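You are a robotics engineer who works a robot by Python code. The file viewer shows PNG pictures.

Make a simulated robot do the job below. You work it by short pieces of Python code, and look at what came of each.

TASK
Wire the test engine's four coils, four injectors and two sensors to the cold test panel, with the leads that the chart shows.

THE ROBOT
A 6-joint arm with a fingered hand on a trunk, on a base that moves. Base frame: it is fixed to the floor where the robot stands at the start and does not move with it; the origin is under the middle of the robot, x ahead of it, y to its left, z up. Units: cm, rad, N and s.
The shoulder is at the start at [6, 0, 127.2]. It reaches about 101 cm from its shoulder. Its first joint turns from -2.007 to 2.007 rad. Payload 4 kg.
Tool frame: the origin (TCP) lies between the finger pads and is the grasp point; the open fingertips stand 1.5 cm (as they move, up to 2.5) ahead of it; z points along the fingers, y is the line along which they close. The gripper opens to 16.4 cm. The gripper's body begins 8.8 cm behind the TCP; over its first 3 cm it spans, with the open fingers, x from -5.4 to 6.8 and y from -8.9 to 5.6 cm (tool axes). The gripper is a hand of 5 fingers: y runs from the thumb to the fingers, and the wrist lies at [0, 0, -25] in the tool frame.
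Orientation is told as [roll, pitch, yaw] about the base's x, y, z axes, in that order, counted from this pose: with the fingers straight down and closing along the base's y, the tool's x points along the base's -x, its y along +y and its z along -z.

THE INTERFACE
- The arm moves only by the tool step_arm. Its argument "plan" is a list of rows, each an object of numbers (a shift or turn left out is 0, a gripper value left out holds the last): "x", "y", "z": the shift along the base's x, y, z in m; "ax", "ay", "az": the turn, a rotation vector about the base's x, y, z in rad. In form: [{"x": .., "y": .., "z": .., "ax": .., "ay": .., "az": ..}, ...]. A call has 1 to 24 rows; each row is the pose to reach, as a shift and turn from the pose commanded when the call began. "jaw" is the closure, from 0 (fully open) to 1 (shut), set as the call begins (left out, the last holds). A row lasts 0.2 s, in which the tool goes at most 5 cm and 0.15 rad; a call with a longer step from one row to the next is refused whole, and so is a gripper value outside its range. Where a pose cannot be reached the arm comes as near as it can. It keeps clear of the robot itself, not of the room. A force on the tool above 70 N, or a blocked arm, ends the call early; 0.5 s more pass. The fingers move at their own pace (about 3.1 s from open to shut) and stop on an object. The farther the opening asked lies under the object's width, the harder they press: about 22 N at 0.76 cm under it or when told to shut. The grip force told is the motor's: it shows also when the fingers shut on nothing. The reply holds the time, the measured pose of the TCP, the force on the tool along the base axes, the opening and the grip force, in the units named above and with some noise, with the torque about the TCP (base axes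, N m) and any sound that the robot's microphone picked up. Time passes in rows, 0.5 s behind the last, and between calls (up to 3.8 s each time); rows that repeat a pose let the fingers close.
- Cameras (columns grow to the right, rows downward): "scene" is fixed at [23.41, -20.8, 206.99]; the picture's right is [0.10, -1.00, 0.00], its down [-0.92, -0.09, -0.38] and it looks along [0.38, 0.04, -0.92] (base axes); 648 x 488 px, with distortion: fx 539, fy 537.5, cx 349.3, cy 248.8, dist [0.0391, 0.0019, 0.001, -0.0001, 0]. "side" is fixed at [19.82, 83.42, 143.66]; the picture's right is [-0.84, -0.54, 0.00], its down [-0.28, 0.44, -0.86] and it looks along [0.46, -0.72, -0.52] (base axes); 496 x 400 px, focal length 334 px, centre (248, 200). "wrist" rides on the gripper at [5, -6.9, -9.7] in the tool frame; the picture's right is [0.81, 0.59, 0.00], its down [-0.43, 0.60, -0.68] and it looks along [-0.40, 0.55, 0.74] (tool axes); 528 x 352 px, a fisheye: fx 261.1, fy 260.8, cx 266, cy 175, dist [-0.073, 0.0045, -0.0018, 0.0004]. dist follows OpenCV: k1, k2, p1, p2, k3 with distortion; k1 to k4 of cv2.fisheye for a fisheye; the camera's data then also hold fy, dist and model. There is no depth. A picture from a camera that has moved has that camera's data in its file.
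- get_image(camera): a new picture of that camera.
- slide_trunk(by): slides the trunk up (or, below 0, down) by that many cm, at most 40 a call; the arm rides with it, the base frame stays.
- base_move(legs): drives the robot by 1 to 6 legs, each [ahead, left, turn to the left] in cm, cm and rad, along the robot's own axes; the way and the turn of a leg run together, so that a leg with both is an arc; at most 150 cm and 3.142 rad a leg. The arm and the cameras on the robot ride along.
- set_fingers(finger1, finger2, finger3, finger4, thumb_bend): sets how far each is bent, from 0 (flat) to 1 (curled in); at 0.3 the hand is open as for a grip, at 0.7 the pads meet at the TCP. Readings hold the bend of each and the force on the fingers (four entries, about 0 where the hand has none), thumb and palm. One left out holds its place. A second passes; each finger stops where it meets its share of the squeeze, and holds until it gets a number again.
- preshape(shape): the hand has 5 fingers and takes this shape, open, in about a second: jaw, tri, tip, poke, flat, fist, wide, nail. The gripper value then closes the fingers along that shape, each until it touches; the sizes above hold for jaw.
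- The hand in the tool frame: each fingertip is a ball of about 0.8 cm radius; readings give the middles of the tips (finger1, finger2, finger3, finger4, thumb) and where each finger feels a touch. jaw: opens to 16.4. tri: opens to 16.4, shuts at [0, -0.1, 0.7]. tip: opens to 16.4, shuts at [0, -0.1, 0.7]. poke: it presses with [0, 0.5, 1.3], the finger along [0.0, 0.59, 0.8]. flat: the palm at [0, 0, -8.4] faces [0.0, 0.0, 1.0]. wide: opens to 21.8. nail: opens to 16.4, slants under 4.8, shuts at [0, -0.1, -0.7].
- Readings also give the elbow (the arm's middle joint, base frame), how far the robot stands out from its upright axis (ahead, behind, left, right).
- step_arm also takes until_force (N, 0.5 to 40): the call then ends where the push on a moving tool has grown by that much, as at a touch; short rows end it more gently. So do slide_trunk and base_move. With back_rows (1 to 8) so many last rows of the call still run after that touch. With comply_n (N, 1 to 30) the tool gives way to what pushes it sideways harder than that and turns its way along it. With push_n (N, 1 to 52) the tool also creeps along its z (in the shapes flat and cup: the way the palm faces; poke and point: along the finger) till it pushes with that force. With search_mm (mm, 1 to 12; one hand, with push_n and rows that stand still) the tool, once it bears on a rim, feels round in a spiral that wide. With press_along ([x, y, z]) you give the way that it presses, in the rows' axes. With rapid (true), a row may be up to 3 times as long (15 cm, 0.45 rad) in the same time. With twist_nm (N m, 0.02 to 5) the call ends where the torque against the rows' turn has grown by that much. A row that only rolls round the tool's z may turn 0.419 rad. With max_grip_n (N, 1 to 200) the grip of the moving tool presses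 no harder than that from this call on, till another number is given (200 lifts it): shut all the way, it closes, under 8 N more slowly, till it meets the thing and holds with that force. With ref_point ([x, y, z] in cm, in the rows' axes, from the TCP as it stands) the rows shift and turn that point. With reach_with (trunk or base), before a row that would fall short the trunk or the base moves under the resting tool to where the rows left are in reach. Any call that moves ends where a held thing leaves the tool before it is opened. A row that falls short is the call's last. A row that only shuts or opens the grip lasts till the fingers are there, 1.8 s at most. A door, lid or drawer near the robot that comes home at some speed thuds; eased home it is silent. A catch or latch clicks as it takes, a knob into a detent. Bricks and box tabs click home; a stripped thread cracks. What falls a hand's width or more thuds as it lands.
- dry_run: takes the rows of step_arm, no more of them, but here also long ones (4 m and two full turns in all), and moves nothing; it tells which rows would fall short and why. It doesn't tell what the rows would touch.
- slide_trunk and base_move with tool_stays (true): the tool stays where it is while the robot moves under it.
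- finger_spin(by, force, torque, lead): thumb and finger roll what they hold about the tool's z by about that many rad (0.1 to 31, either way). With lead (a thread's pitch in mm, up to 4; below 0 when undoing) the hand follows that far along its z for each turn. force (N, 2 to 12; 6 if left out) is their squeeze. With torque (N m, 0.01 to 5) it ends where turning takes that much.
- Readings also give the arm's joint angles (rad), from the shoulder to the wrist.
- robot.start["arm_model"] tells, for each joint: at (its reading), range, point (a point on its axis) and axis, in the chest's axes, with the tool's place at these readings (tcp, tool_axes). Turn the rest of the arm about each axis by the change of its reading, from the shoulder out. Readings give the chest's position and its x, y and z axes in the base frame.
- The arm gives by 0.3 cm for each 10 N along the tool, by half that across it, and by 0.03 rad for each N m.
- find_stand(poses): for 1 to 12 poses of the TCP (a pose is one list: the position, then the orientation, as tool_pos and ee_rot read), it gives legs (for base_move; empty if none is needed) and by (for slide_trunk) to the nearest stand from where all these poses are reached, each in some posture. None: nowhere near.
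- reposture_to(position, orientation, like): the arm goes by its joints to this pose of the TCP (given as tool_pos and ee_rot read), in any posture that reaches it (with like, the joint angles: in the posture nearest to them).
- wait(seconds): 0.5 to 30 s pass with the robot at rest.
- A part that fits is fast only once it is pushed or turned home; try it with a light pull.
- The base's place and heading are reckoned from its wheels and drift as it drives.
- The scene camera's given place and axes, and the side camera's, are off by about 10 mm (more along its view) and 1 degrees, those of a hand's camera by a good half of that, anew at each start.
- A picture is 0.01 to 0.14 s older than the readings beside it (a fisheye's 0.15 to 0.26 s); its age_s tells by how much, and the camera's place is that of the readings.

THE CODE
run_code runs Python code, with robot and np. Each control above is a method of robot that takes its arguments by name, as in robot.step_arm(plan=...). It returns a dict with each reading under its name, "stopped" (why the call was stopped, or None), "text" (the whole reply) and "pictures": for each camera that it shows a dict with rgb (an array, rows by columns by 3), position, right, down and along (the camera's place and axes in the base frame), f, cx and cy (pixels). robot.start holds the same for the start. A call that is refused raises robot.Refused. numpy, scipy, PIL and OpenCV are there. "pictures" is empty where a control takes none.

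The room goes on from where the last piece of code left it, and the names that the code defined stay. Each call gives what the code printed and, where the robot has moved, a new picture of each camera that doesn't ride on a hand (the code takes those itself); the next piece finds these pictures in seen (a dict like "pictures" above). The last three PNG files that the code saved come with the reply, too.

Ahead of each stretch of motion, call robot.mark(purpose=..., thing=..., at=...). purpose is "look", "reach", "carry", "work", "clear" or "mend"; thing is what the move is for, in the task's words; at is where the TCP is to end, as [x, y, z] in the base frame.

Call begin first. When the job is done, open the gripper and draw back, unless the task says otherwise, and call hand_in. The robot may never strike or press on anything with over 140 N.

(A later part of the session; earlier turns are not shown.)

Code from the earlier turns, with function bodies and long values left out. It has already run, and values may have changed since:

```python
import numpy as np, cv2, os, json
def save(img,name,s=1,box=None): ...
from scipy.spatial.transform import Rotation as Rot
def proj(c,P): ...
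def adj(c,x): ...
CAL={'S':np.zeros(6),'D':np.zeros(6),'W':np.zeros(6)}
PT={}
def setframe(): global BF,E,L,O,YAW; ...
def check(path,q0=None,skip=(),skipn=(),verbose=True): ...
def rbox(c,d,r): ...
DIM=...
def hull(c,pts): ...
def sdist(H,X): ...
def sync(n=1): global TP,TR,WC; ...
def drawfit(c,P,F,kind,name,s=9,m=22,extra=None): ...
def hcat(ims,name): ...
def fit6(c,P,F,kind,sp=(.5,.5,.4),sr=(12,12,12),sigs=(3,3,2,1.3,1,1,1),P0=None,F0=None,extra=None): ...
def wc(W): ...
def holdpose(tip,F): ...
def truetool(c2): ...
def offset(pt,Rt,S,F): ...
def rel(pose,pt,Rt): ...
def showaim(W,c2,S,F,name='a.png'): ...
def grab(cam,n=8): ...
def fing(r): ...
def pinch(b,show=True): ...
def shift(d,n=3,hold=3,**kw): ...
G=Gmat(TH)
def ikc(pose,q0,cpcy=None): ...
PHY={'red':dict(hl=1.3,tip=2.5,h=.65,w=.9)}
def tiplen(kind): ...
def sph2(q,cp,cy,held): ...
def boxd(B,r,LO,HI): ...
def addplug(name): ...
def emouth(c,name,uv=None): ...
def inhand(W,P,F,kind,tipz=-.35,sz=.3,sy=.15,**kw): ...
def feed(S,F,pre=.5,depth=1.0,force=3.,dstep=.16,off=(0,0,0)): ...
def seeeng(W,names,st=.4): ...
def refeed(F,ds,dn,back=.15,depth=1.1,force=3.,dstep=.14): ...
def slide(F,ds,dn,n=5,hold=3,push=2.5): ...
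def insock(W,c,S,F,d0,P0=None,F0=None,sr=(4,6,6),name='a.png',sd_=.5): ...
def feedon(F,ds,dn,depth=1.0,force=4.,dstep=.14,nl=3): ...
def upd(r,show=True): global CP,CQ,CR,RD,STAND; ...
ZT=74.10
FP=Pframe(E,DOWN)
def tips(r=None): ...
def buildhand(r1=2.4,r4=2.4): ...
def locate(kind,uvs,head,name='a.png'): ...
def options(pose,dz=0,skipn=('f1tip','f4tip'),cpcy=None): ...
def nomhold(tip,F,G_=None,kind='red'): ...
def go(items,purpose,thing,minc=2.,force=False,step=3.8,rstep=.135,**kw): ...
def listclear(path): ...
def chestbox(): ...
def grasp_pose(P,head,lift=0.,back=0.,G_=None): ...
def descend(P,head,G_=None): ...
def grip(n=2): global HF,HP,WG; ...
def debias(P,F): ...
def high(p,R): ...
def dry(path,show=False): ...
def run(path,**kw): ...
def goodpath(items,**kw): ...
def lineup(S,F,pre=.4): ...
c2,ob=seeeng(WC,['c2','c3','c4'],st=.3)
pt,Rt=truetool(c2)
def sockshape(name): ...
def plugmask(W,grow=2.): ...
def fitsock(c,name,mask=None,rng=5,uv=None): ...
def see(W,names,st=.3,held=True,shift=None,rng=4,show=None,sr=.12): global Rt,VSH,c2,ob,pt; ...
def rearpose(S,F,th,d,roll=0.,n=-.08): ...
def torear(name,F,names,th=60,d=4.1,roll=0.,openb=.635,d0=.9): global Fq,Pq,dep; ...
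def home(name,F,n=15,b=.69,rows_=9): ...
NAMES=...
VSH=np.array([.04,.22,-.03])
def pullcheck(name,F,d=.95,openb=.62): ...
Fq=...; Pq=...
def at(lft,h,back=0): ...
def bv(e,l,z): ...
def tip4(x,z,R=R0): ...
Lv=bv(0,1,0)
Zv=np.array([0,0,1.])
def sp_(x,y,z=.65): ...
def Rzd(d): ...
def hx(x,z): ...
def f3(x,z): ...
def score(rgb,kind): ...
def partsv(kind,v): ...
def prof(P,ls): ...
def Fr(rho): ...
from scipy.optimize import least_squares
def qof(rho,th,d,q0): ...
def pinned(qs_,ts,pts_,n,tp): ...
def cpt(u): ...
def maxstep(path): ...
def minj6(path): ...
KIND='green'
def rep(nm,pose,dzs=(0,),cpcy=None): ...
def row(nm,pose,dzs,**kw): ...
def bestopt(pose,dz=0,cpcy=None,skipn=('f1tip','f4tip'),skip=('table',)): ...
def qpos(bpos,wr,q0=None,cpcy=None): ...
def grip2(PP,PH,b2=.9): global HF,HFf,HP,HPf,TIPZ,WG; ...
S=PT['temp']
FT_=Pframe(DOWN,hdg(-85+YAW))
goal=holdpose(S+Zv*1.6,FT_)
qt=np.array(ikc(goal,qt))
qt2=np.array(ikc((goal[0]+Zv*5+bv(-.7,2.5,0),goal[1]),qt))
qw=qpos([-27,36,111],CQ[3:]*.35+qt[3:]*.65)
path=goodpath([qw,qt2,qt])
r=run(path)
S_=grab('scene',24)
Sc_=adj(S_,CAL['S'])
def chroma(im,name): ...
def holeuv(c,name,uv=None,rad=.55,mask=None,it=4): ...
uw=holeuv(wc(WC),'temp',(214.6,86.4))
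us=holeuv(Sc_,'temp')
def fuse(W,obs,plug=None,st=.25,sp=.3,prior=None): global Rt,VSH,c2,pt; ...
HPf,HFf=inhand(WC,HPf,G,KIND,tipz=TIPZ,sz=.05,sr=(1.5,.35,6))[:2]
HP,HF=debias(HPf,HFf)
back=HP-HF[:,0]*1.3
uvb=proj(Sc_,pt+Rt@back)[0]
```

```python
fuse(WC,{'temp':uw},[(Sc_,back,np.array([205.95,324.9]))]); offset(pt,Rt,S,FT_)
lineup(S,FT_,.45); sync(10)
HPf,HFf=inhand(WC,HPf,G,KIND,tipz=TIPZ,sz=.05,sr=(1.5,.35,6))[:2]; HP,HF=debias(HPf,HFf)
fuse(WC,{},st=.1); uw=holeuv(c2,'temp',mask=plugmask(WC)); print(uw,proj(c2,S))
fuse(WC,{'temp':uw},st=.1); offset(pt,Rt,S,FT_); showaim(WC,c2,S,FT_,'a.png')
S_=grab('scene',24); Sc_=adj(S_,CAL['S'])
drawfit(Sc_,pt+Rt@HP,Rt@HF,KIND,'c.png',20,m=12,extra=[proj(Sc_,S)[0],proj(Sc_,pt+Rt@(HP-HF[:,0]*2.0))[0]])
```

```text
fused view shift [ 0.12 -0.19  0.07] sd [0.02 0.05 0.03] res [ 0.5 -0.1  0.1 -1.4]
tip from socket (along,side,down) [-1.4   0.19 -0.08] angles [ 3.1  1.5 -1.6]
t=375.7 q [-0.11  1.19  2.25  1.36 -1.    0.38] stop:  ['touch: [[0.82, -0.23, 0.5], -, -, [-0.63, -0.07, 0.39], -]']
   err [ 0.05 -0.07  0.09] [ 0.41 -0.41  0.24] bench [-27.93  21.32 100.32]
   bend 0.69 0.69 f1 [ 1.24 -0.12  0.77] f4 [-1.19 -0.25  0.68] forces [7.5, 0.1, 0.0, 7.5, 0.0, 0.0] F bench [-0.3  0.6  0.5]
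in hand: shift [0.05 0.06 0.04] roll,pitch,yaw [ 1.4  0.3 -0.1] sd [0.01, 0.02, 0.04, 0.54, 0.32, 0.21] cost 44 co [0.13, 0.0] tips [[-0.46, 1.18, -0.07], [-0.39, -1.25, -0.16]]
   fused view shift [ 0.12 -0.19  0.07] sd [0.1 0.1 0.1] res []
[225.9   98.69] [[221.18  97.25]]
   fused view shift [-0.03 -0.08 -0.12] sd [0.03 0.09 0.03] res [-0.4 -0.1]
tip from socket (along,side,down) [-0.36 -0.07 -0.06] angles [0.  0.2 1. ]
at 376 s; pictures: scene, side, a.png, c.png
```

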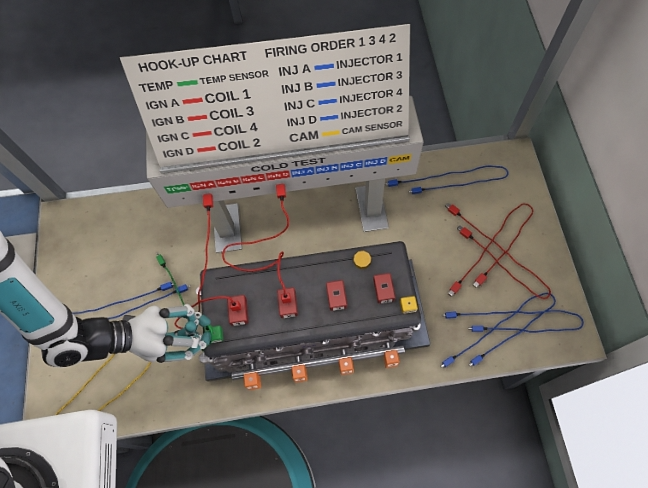

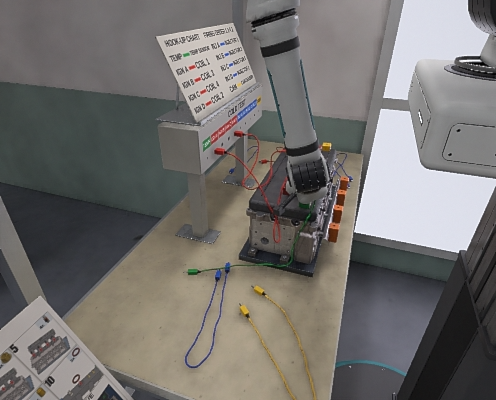

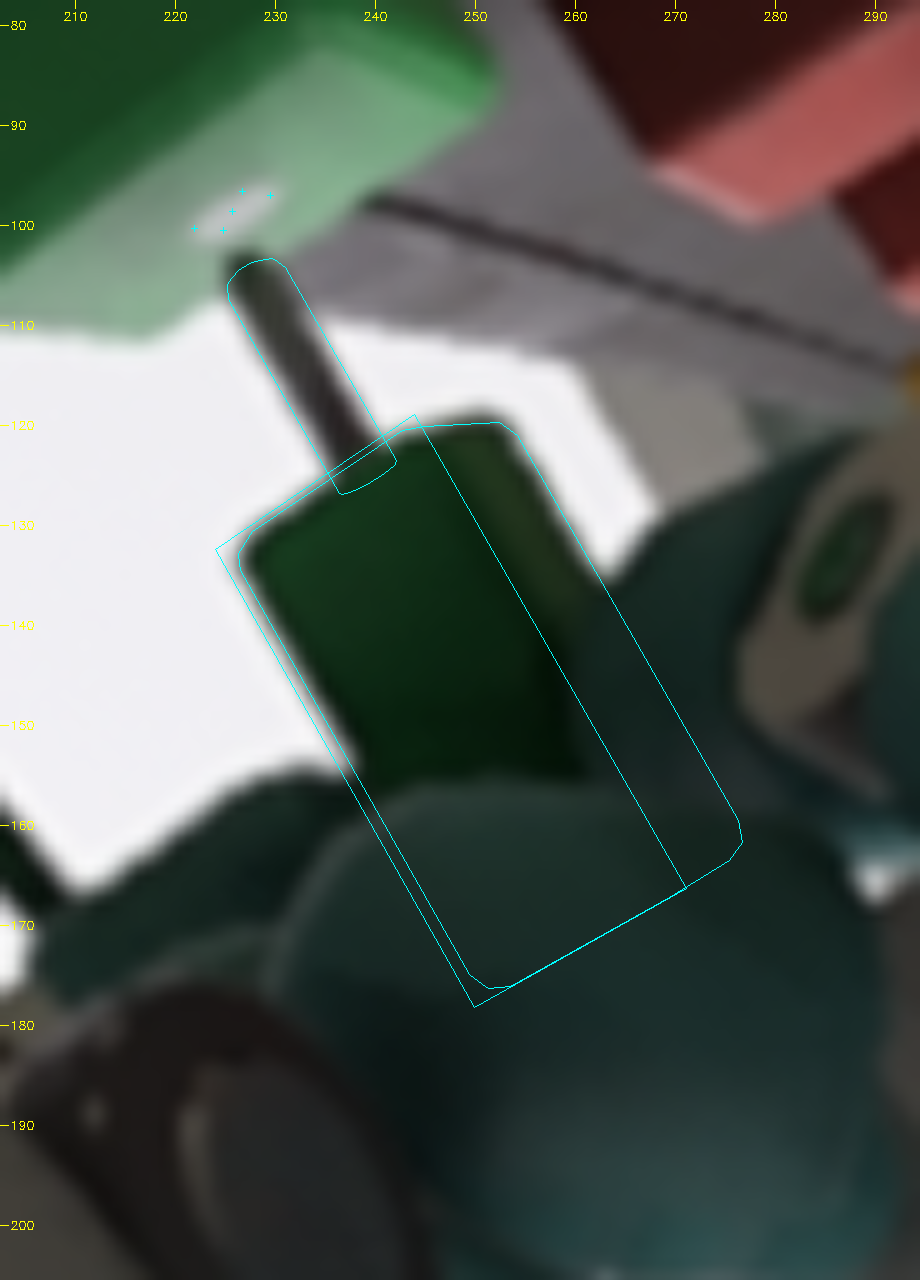

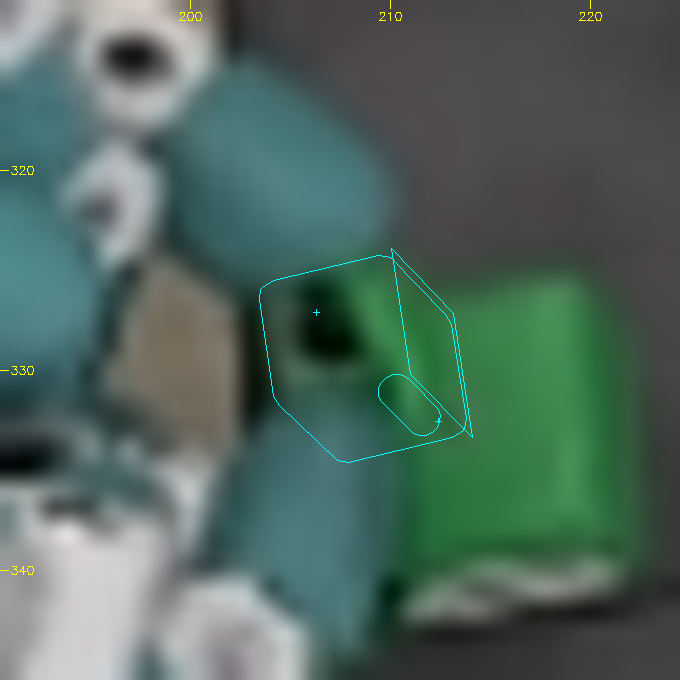

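```python
robot.mark(purpose='work',thing='plug in the temp sensor',at=(TP-Zv*1.3).round(1).tolist())
feedon(FT_,.09,.04,1.3,3.0); sync(8); print([l for l in RD['text'].split('\n') if 'heard' in l])
fuse(WC,{},st=.1); offset(pt,Rt,S,FT_); showaim(WC,c2,S,FT_,'a.png')
```

```text
t=377.4 q [-0.11  1.2   2.23  1.36 -1.    0.38] stop: stopped in row 6: the force on the tool changed by as much as was asked; th ['touch: [[0.82, -0.05, 0.39], -, -, [-0.68, 0.01, 0.4], -]']
   bend 0.69 0.7 f1 [1.32 0.08 0.71] f4 [-1.21  0.05  0.64] forces [8.3, 0.0, 0.0, 8.3, 0.0, 0.0] F bench [-0.9  0.3  1.6]
   moved [ 0.63  0.12 -0.01]
[]
   fused view shift [-0.03 -0.08 -0.12] sd [0.1 0.1 0.1] res []
tip from socket (along,side,down) [ 0.28  0.05 -0.07] angles [0.1 0.1 0.9]
at 377 s; pictures: scene, side, a.png
```

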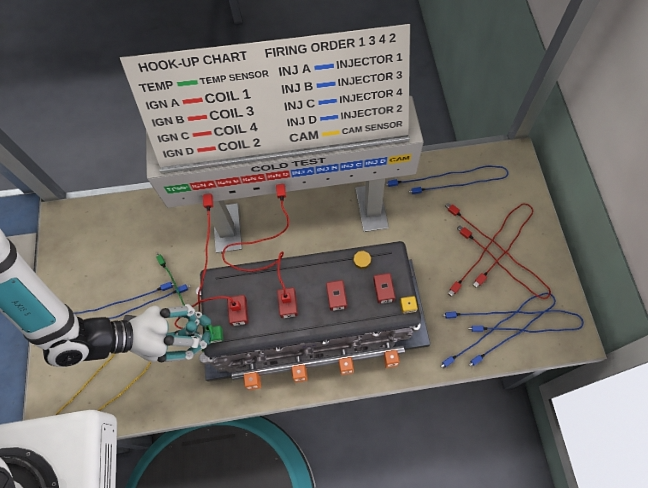

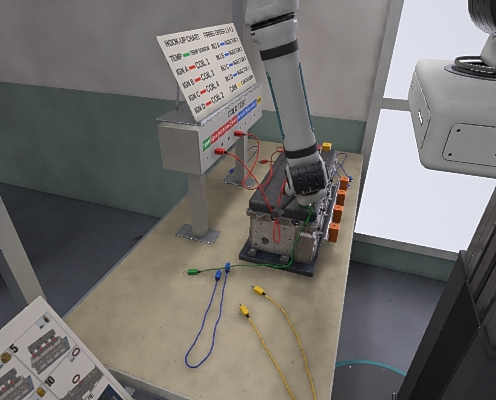

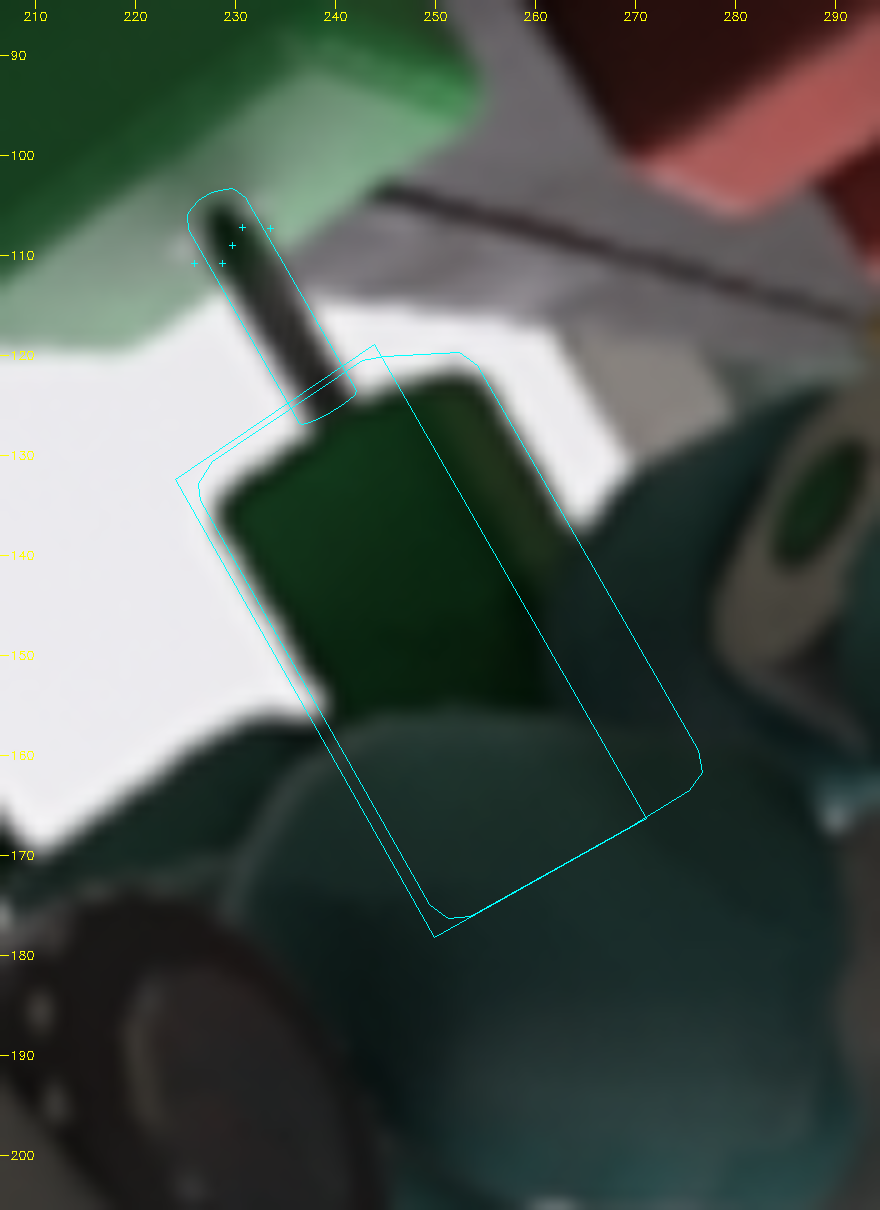

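```python
sync(16); W_=wc(WC)
S_=grab('scene',32); Sc_=adj(S_,CAL['S'])
drawfit(Sc_,pt+Rt@HP,Rt@HF,KIND,'c.png',20,m=12,extra=[proj(Sc_,S)[0],proj(Sc_,pt+Rt@(HP-HF[:,0]*2.0))[0]])
im=WC['f32'] if 'f32' in WC else WC['rgb'].astype(float)
crop=im[92:124,212:248]; ch=chroma(crop,'temp')/crop.mean(2)
a=cv2.resize(np.clip((crop-40)*1.5,0,255).astype(np.uint8),None,fx=20,fy=20,interpolation=cv2.INTER_CUBIC)
b=cv2.resize(np.clip(ch*700,0,255).astype(np.uint8),None,fx=20,fy=20,interpolation=cv2.INTER_CUBIC)
hcat([a,np.dstack([b]*3)],'a.png')
```

```text
at 377 s; pictures: c.png, a.png
```

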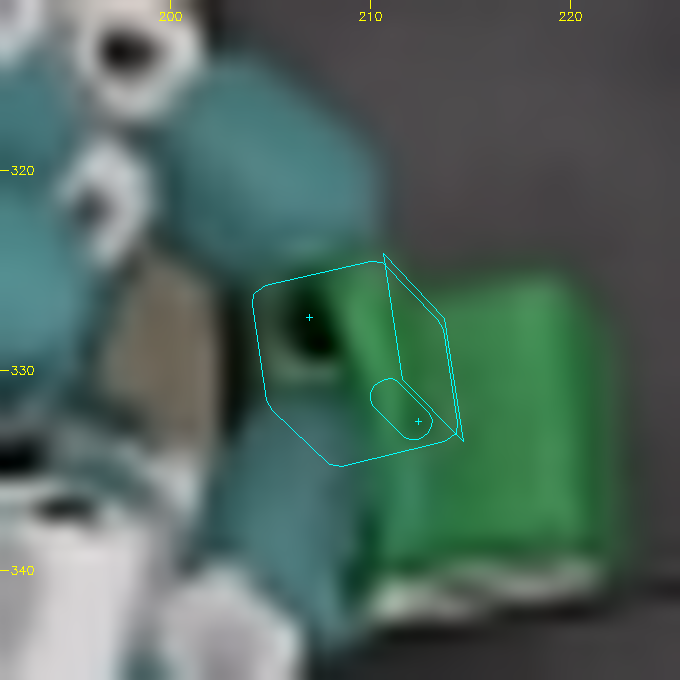

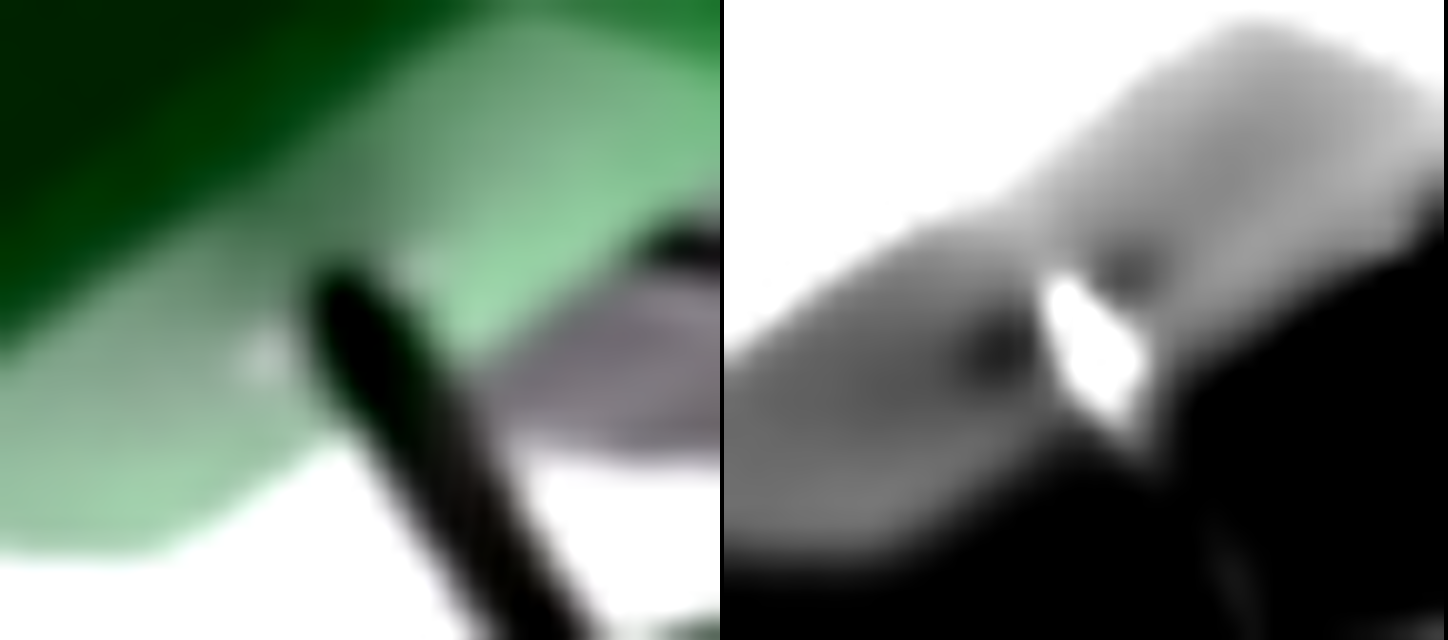

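```python
def ringview(name,box=(212,92,248,124),out='a.png'):
    im=WC['f32'] if 'f32' in WC else WC['rgb'].astype(float)
    crop=im[box[1]:box[3],box[0]:box[2]]; ch=chroma(crop,name)/crop.mean(2); lo,hi=np.percentile(crop,[1,97])
    a=cv2.resize(np.clip((crop-lo)*255/(hi-lo),0,255).astype(np.uint8),None,fx=18,fy=18,interpolation=cv2.INTER_CUBIC)
    b=cv2.resize(np.clip(ch*255/np.percentile(ch,85),0,255).astype(np.uint8),None,fx=18,fy=18,interpolation=cv2.INTER_CUBIC)
    hcat([a,np.dstack([b]*3)],out)
T0=TP.copy()
refeed(FT_,-.17,.33,back=.35,depth=1.2,force=3.0); sync(12); print([l for l in RD['text'].split('\n') if 'heard' in l],((TP-T0)@FT_).round(2))
ringview('temp',(212,92,256,136))
```

```text
t=379.9 q [-0.1   1.21  2.23  1.35 -1.    0.38] stop: stopped in row 10: the force on the tool changed by as much as was asked; t ['touch: [[0.86, -0.08, 0.32], -, -, [-0.6, -0.03, 0.46], -]']
   bend 0.69 0.7 f1 [ 1.23 -0.05  0.67] f4 [-1.17 -0.15  0.7 ] forces [8.2, 0.1, 0.0, 8.6, 0.1, 0.0] F bench [-0.6 -0.6  0.8]
   moved [ 0.24 -0.13  0.35]
[] [ 0.24 -0.13  0.35]
at 380 s; pictures: scene, side, a.png
```

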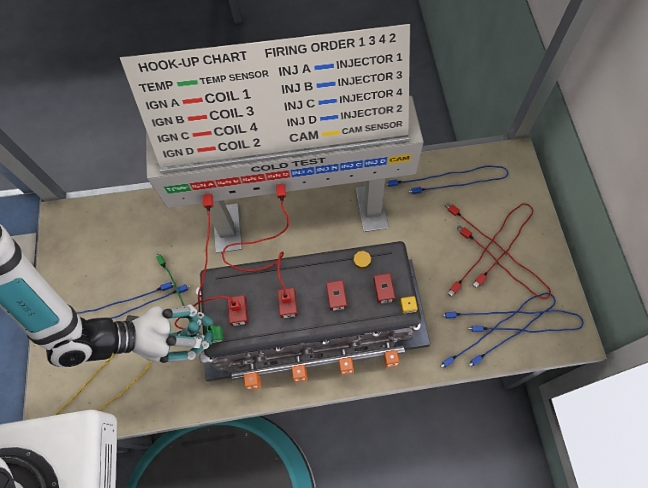

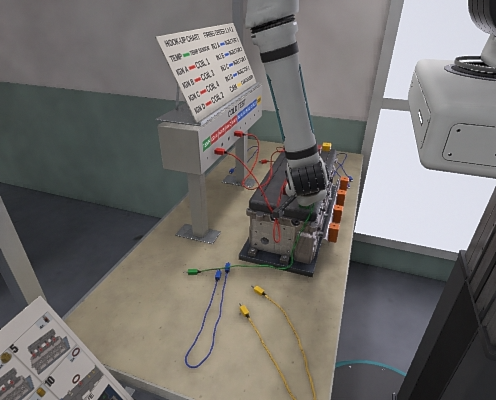

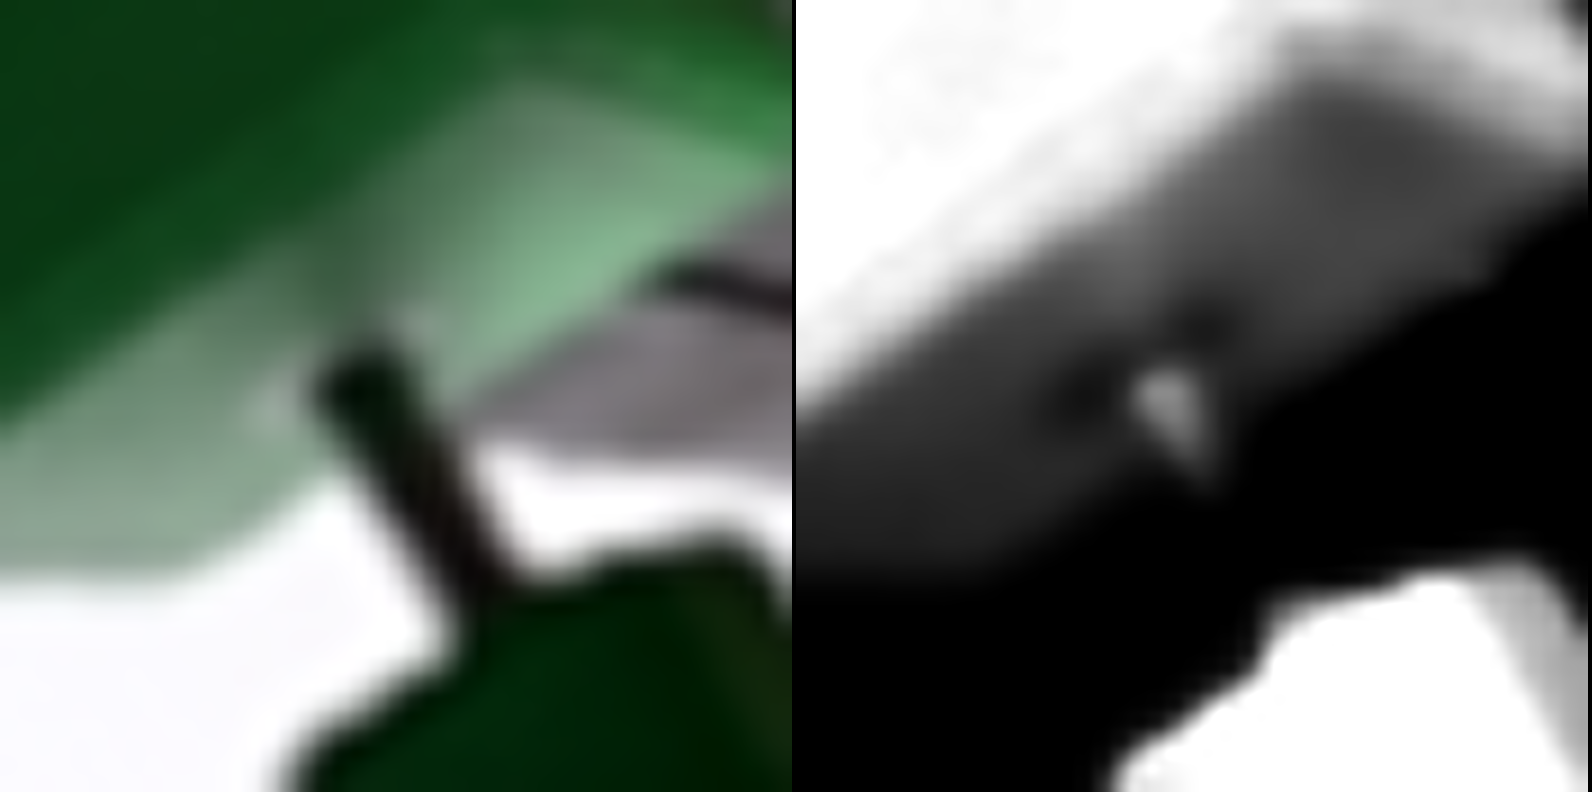

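```python
r=shift(-Zv*1.45,n=6,hold=2); sync(10); print([l for l in RD['text'].split('\n') if 'heard' in l or 'mean' in l])
save(WC['rgb'],'w.png',6,(190,80,320,190))
```

```text
t=381.5 q [-0.1   1.26  2.19  1.34 -1.    0.39] stop:  ['touch: [[0.85, 0.07, 0.43], -, -, [-0.6, 0.19, 0.33], -]']
   bend 0.7 0.71 f1 [1.21 0.04 0.7 ] f4 [-1.1   0.21  0.57] forces [8.5, 0.0, 0.0, 8.3, 0.0, 0.0] F bench [-0.   0.8  6.2]
   bench [-27.95  20.94  98.08]
['mean force: [-0.24, 0.78, 6.22]']
at 382 s; pictures: scene, side, w.png
```

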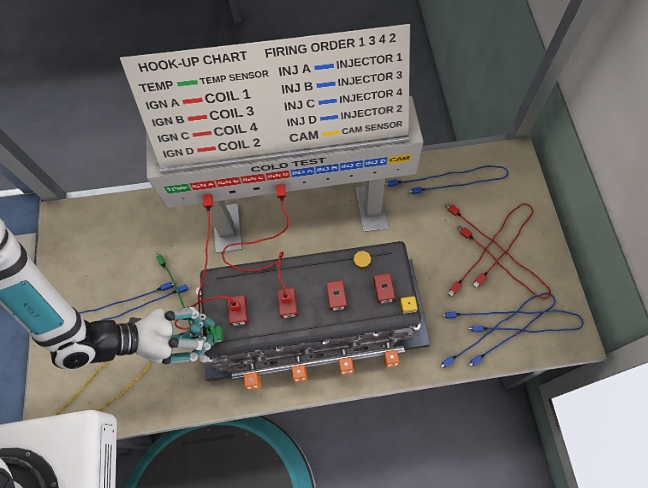

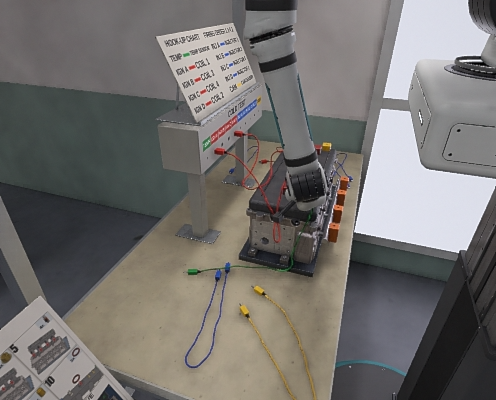

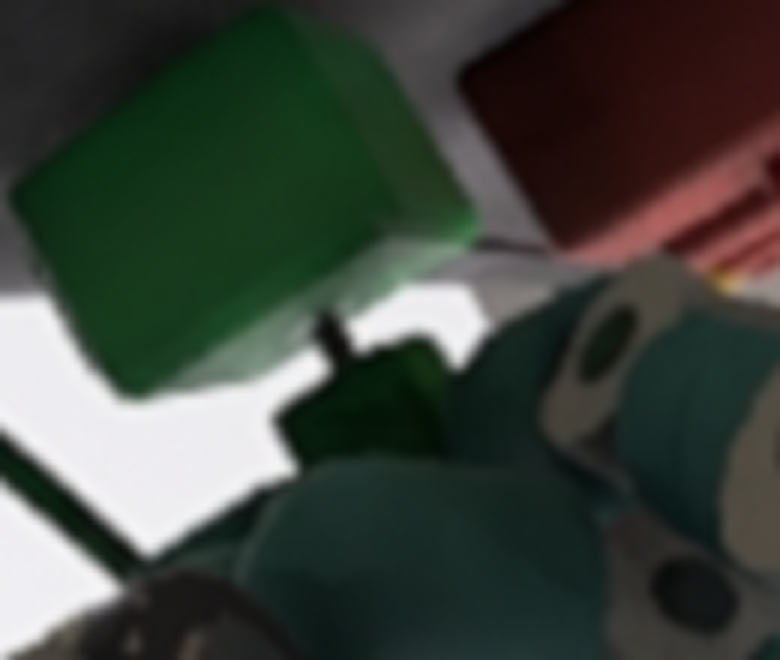

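```python
def anchor(S,F):
    """the held plug is in the socket: fix the sideways view shift from that"""
    global VSH,pt,Rt,c2
    fuse(WC,{},st=.1); d=S-(pt+Rt@HP); d=d-F[:,0]*(d@F[:,0]); VSH=VSH+np.array([d@E,d@Lv,d[2]]); fuse(WC,{},st=.1)
def torear2(name,F,th=60,d=4.1,openb=.635,d0=.9,ease=.45,F2=None):
    global Pq,Fq
    S=PT[name]; F2=F if F2 is None else F2
    g_=rel(rearpose(S,F2,th,d),pt,Rt)
    robot.mark(purpose='work',thing='plug in %s: move the tips behind it to press home'%NAMES.get(name,name),at=g_[0].round(1).tolist())
    if ease: shift(-F[:,0]*ease,n=1,hold=0)
    pinch(openb); sync(1); fuse(WC,{},st=.1); g_=rel(rearpose(S,F2,th,d),pt,Rt)
    rv=Rot.from_matrix(g_[1]@TR.T).as_rotvec(); tp=np.array([0,-.6,.95]); c0=TP+TR@tp; c1=g_[0]+g_[1]@tp
    n=max(3,int(np.ceil(np.linalg.norm(rv)/.125))); path=[]
    for u in np.linspace(0,1,n+1)[1:]:
        R=Rot.from_rotvec(rv*u).as_matrix()@TR; w=1-(1-u)**2; path.append((c0+(c1-c0)*w-R@tp,R))
    check(path)
    if not dry(path): print('NOT RUN'); return
    r=run(path); fing(r); sync(8); return r
def rearfit(name,F,d0=.9,out='a.png'):
    """plug in its socket, fitted freely in the hand camera; tells the closed tips' place from its back"""
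    global Pq,Fq
    S=PT[name]; fuse(WC,{},st=.1); P0=S+F[:,0]*(d0-tiplen(KIND))
    c=dict(c2); yy,xx=np.mgrid[:c['rgb'].shape[0],:c['rgb'].shape[1]]
    H=hull(c,(F@rbox(np.array([PHY[KIND]['hl']+1.35,0,0]),np.array([1.9,1.2,1.2]),.1).T).T+P0)
    m=np.zeros(yy.shape,np.uint8); cv2.fillConvexPoly(m,np.round(H).astype(np.int32),1)
    Hb=hull(c,(F@rbox(np.zeros(3),np.array(DIM[KIND]['b'])+.15,.1).T).T+P0); cv2.fillConvexPoly(m,np.round(Hb).astype(np.int32),0); c['mask']=m>0
    o=fit6(c,P0,F,KIND,sp=(.2,.2,.12),sr=(4,1.5,1.5)); Pq,Fq=o[:2]
    v=(pt+Rt@np.array([0,-.3,.97])-(Pq-Fq[:,0]*PHY[KIND]['hl']))@F
    print('   plug from nominal',((Pq-P0)@F).round(2),'angles',o[2]['x'][3:6],'cost',o[2]['cost'],"closed tips from the plug's back",v.round(2))
    drawfit(c,Pq,Fq,KIND,out,7); return v
anchor(S,FT_); offset(pt,Rt,S,FT_)
r=torear2('temp',FT_); save(WC['rgb'],'w.png',2)
v=rearfit('temp',FT_)
```

```text
fused view shift [-0.03 -0.08 -0.12] sd [0.1 0.1 0.1] res []
   fused view shift [ 0.12  0.25 -0.12] sd [0.1 0.1 0.1] res []
tip from socket (along,side,down) [ 1.88  0.05 -0.  ] angles [0.1 0.1 1. ]
t=382.2 q [-0.1   1.25  2.2   1.34 -1.    0.39] stop:  ['touch: [[0.69, -0.05, 0.44], -, -, [-0.56, 0.0, 0.29], -]']
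   bend 0.69 0.7 f1 [ 1.3  -0.03  0.67] f4 [-1.14 -0.04  0.6 ] forces [8.1, 0.0, 0.0, 8.2, 0.1, 0.0] F bench [-0.7 -0.3 -0.8]
   bench [-27.98  20.99  98.32]
t=383.2 q [-0.1   1.24  2.2   1.34 -1.    0.39] stop:  
   bend 0.63 0.64 f1 [ 2.17 -0.68  0.92] f4 [-2.03 -0.55  0.93] forces [0.1, 0.0, 0.0, 0.1, 0.1, 0.1] F bench [0.4 0.1 0.6]
   fused view shift [ 0.12  0.25 -0.12] sd [0.1 0.1 0.1] res []
rows 4 margin 0.19 dq 0.12 q end [ 0.2   0.91  2.37  1.07 -0.58  0.25] min clear [(1.6, 'temp', 'f4tip', 0), (2.0, 'loop2', 'f1dip', 1)] end (2.4, 'loop2', 'f1dip', 3)
t=384.6 q [ 0.21  0.9   2.38  1.07 -0.58  0.24] stop:  
   err [-0.13 -0.1   0.13] [-0.2   0.36  0.1 ] bench [-27.98  20.49 101.53]
   bend 0.63 0.63 f1 [ 2.06 -0.6   0.9 ] f4 [-2.13 -0.73  1.03] forces [0.0, 0.0, 0.0, 0.0, 0.1, 0.0] F bench [ 0.2 -0.7 -0.7]
   fused view shift [ 0.12  0.25 -0.12] sd [0.1 0.1 0.1] res []
   plug from nominal [ 0.05  0.06 -0.3 ] angles [4.23, 0.64, 2.27] cost 35 closed tips from the plug's back [-1.22 -0.17  0.36]
at 385 s; pictures: scene, side, w.png, a.png
```

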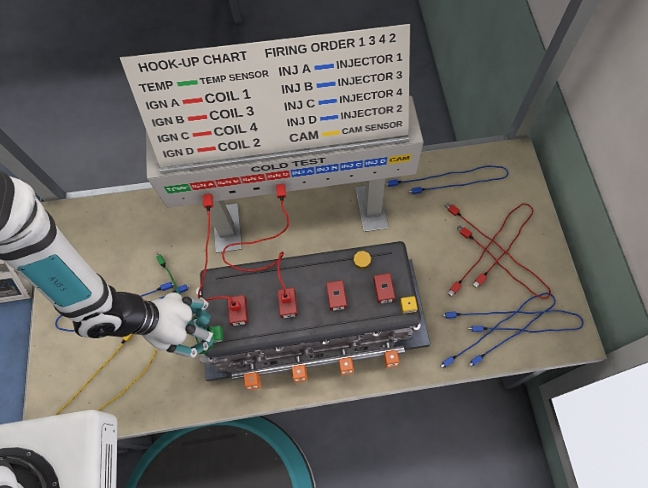

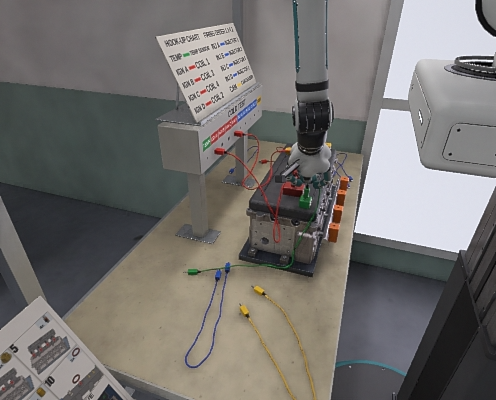

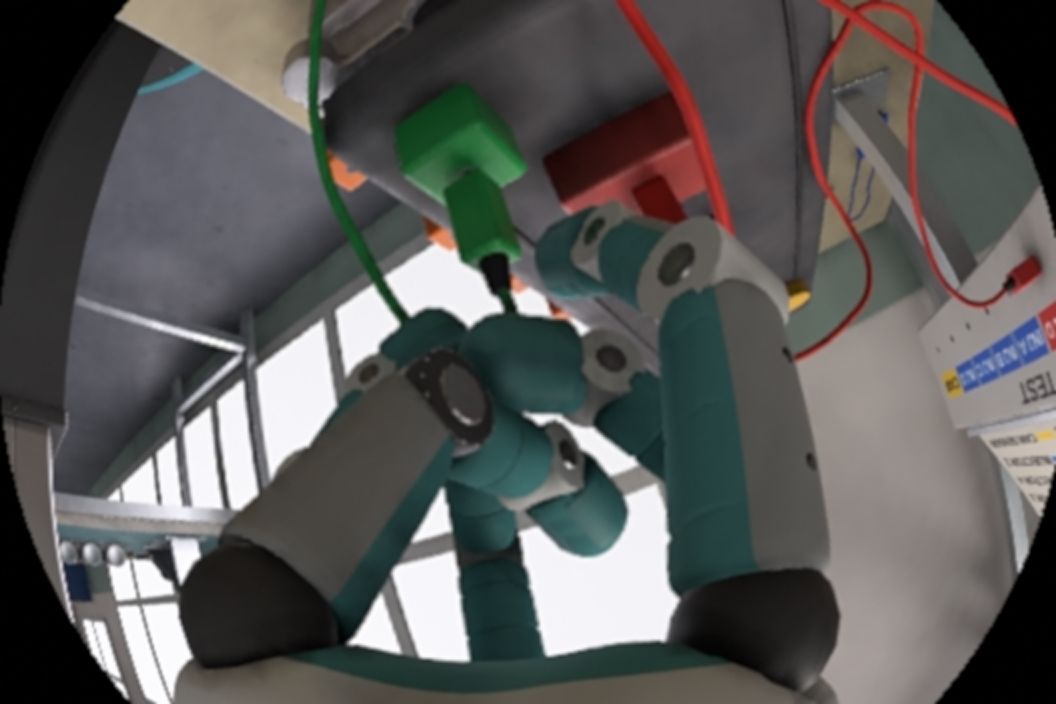

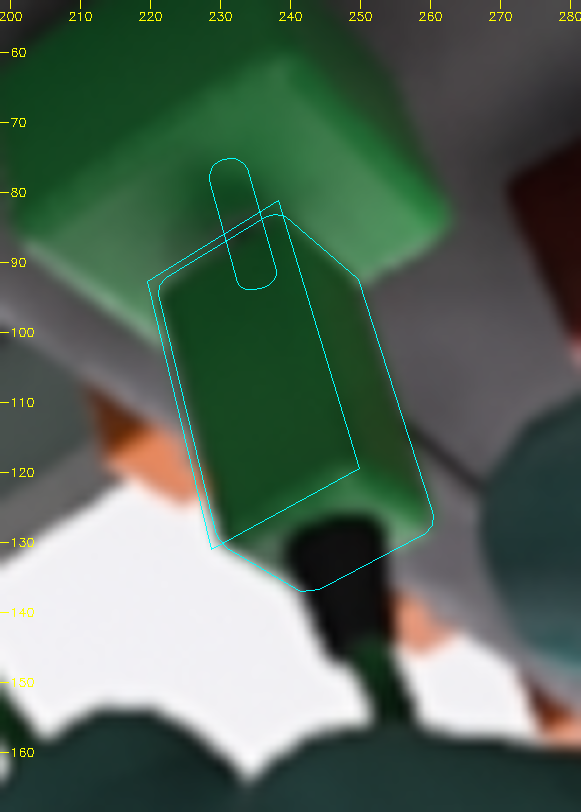

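```python
def scenetips(name,F,d0=.9,out='c.png',s=18):
    global S_,Sc_
    S_=grab('scene',16); Sc_=adj(S_,CAL['S']); S=PT[name]
    t=[proj(Sc_,pt+Rt@x)[0] for x in tips()]
    drawfit(Sc_,S+F[:,0]*(d0-tiplen(KIND)),F,KIND,out,s,m=18,extra=t)
scenetips('temp',FT_)
```

```text
at 385 s; pictures: c.png
```

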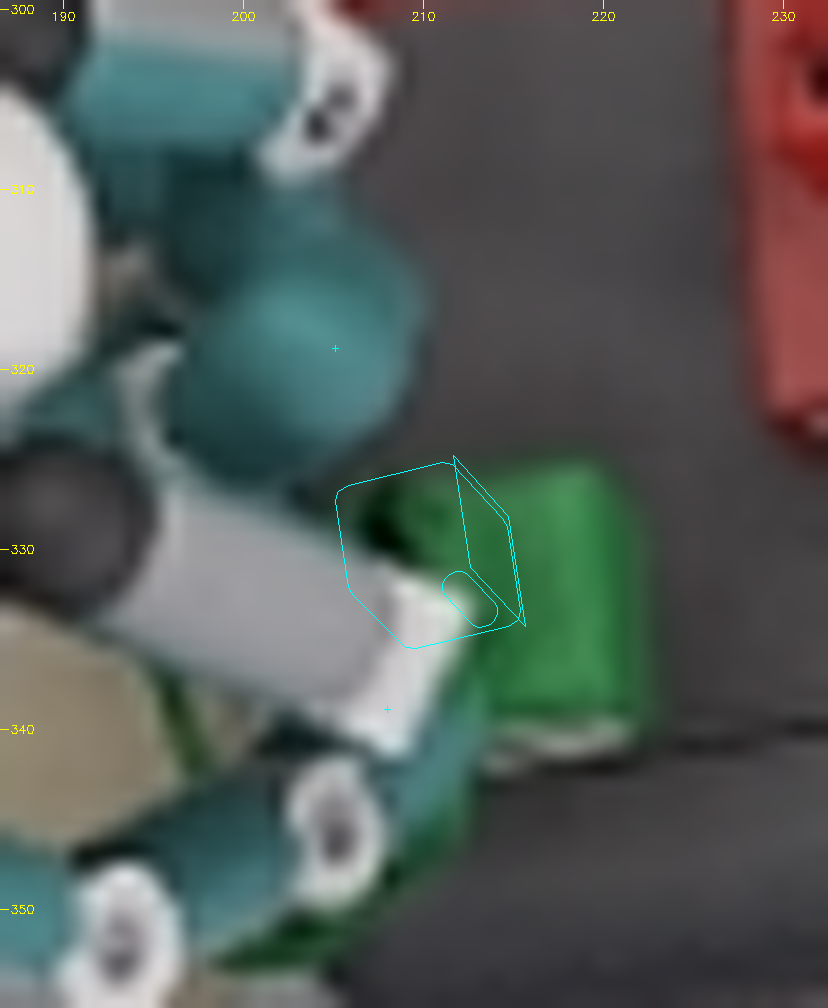

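```python
r=shift(-FT_[:,2]*.33+FT_[:,1]*.15+FT_[:,0]*.1,n=1,hold=0); sync(6)
v=rearfit('temp',FT_)
if abs(v[1])<.2 and abs(v[2])<.25:
    home('temp',FT_,b=.705); sync(6); save(WC['rgb'],'w.png',5,(170,60,360,230))
```

```text
t=385.2 q [ 0.19  0.9   2.38  1.08 -0.58  0.24] stop:  
   bend 0.63 0.63 f1 [ 2.06 -0.6   0.9 ] f4 [-2.13 -0.73  1.03] forces [0.1, 0.0, 0.0, 0.1, 0.0, 0.1] F bench [ 0.8 -1.1 -0.9]
   bench [-27.96  20.74 101.54]
   fused view shift [ 0.12  0.25 -0.12] sd [0.1 0.1 0.1] res []
   plug from nominal [-0.11  0.07 -0.3 ] angles [3.78, 1.0, 2.38] cost 35 closed tips from the plug's back [-1.07 -0.13  0.11]
t=386.4 q [ 0.19  0.9   2.38  1.08 -0.58  0.24] stop:  ['touch: [[0.32, -0.5, 1.2], -, -, -, -]']
   bend 0.7 0.69 f1 [ 0.85 -0.25  1.01] f4 [-0.96 -0.37  1.02] forces [0.3, 0.0, 0.1, 0.0, 0.0, 0.0] F bench [-0.1  0.5 -0. ]
t=388.7 q [ 0.19  0.93  2.37  1.07 -0.59  0.27] stop:  ['touch: [[0.31, -0.46, 1.26], -, -, [-0.66, -0.74, 1.31], -]', 'heard: snap']
   bend 0.7 0.67 f1 [ 0.68 -0.32  1.01] f4 [-1.03 -0.54  1.13] forces [7.5, 0.0, 0.0, 5.3, 0.1, 0.0] F bench [0.3 0.8 8.7]
   end force [-8.6  1.  -0.9]
at 389 s; pictures: scene, side, a.png, w.png
```

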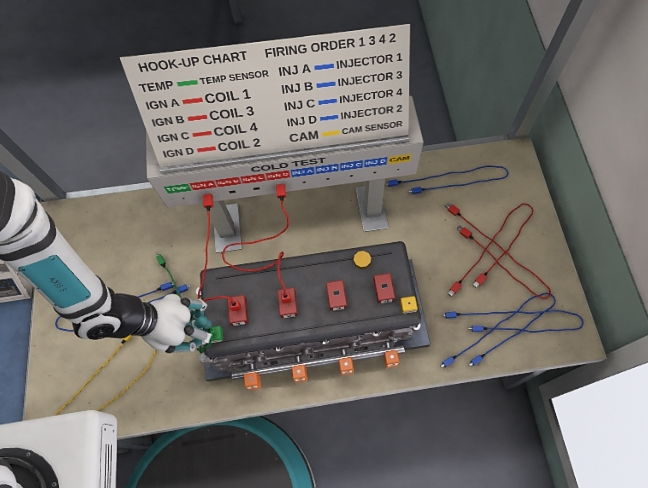

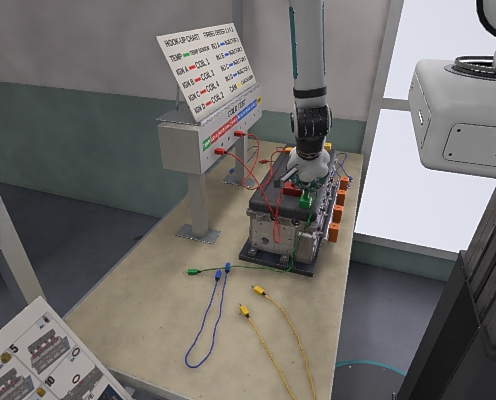

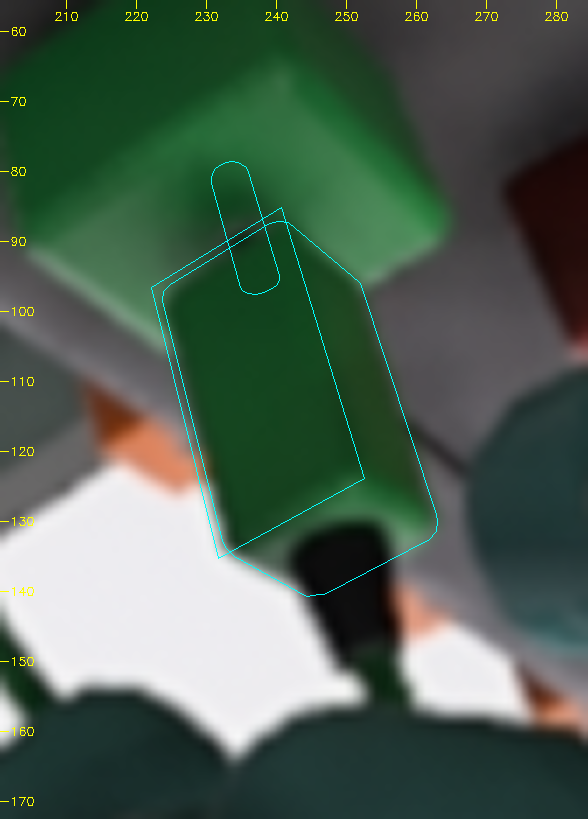

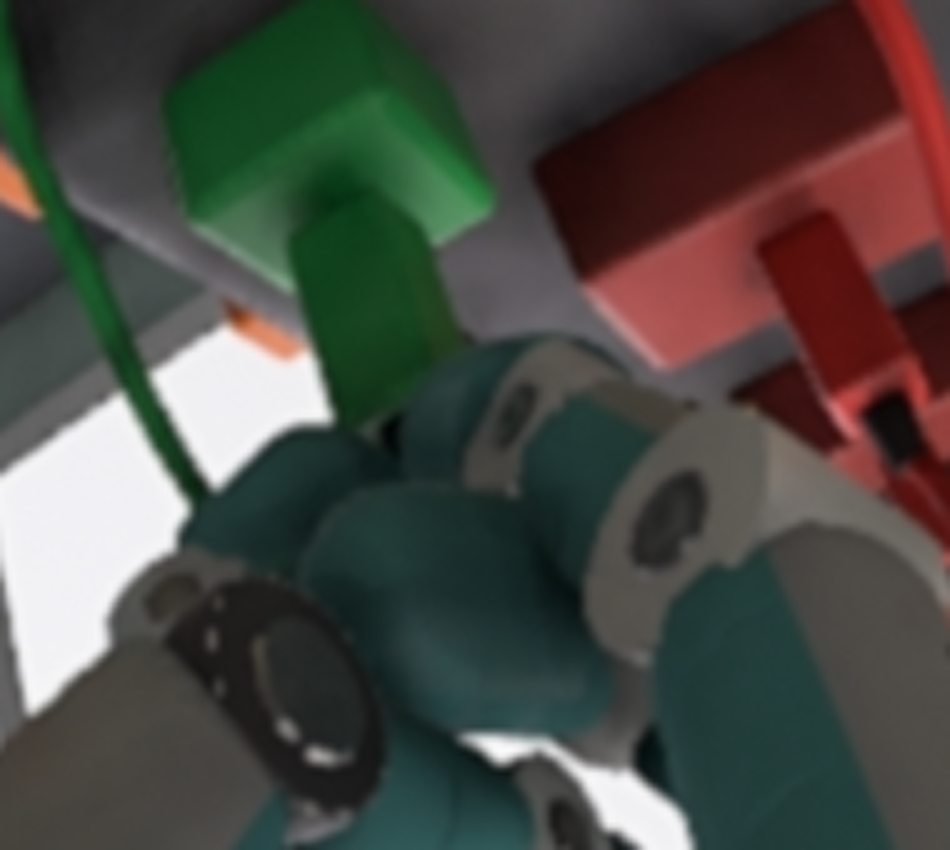

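```python
pullcheck('temp',FT_); sync(4)
S_=grab('scene',16); Sc_=adj(S_,CAL['S']); D_=grab('side',16); Dc_=adj(D_,CAL['D'])
PP,PH=locate('green',{'S':(161,260),'D':(193,272)},12,'a.png'); PP=PP.copy(); PP[2]=ZT+.65
save(D_['rgb'],'d.png',6,(170,170,340,300))
rep('ga',grasp_pose(PP,PH))
for ro in (0,-20):
    F=Rot.from_rotvec(E*np.radians(ro)).as_matrix()@FP
    rep('TEMP',nomhold(PT['TEMP']+E*.9,F,kind='green')); rep('rear',rearpose(PT['TEMP'],F,60,3.4))
print(CQ)
```

```text
t=389.7 q [ 0.19  0.92  2.37  1.07 -0.58  0.26] stop: stopped in row 3: the held thing left the tool; the commanded pose is now t ['touch: [[0.29, -0.24, 1.04], -, -, [-0.34, -0.17, 1.06], -]']
   bend 0.69 0.69 f1 [ 0.78 -0.29  1.07] f4 [-0.85 -0.16  1.05] forces [2.1, 0.0, 0.1, 0.9, 0.0, 0.1] F bench [0.9 0.5 2.1]
   bench [-27.96  20.91 100.82]
   pull -2.1 N
t=391.0 q [ 0.19  0.93  2.37  1.07 -0.58  0.26] stop:  
   bend 0.62 0.63 f1 [ 2.4  -0.63  0.97] f4 [-2.21 -0.77  0.87] forces [0.0, 0.0, 0.0, 0.0, 0.1, 0.1] F bench [0.5 0.  0.8]
plug bench [-0.17 37.32 74.95] head (bench) 21.1 res 0.11
ga dz 0
   [0.16 1.72 1.31 2.52 0.52 0.11] m 0.35 [(-3.3, 'loop1', 'wrist'), (1.3, 'table', 'f2dip')]
   [ 0.16  1.72  1.31 -0.63 -0.52 -3.03] m -0.03 [(-3.3, 'loop1', 'wrist'), (1.3, 'table', 'f2dip')]
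TEMP dz 0
   [0.38 0.86 2.06 2.58 0.41 0.2 ] m 0.28 [(1.0, 'PIGNA', 'f1dip'), (2.3, 'panel', 'f1dip')]
   [ 0.38  0.86  2.06 -0.56 -0.41 -2.94] m 0.06 [(1.0, 'PIGNA', 'f1dip'), (2.3, 'panel', 'f1dip')]
rear dz 0
   [ 0.47  1.07  2.13  2.69  1.1  -0.03] m 0.18 [(0.5, 'PIGNA', 'f1dip'), (0.8, 'CIGNA', 'f2pip')]
   [ 0.47  1.07  2.13 -0.46 -1.1   3.11] m -0.11 [(0.5, 'PIGNA', 'f1dip'), (0.8, 'CIGNA', 'f2pip')]
TEMP dz 0
   [ 0.21  0.88  2.11 -2.84  0.54 -0.64] m 0.03 [(2.3, 'PIGNA', 'f1dip'), (2.3, 'panel', 'f4dip')]
   [ 0.21  0.88  2.11  0.3  -0.54  2.5 ] m 0.46 [(2.3, 'PIGNA', 'f1dip'), (2.3, 'panel', 'f4dip')]
rear dz 0
   [ 0.35  1.1   2.16  2.99  1.19 -0.42] m -0.13 [(1.1, 'CIGNA', 'f2pip'), (1.7, 'PIGNA', 'f1dip')]
   [ 0.35  1.1   2.16 -0.15 -1.19  2.73] m 0.22 [(1.1, 'CIGNA', 'f2pip'), (1.7, 'PIGNA', 'f1dip')]
[ 0.19  0.93  2.37  1.07 -0.58  0.26]
at 391 s; pictures: scene, side, a.png, d.png
```

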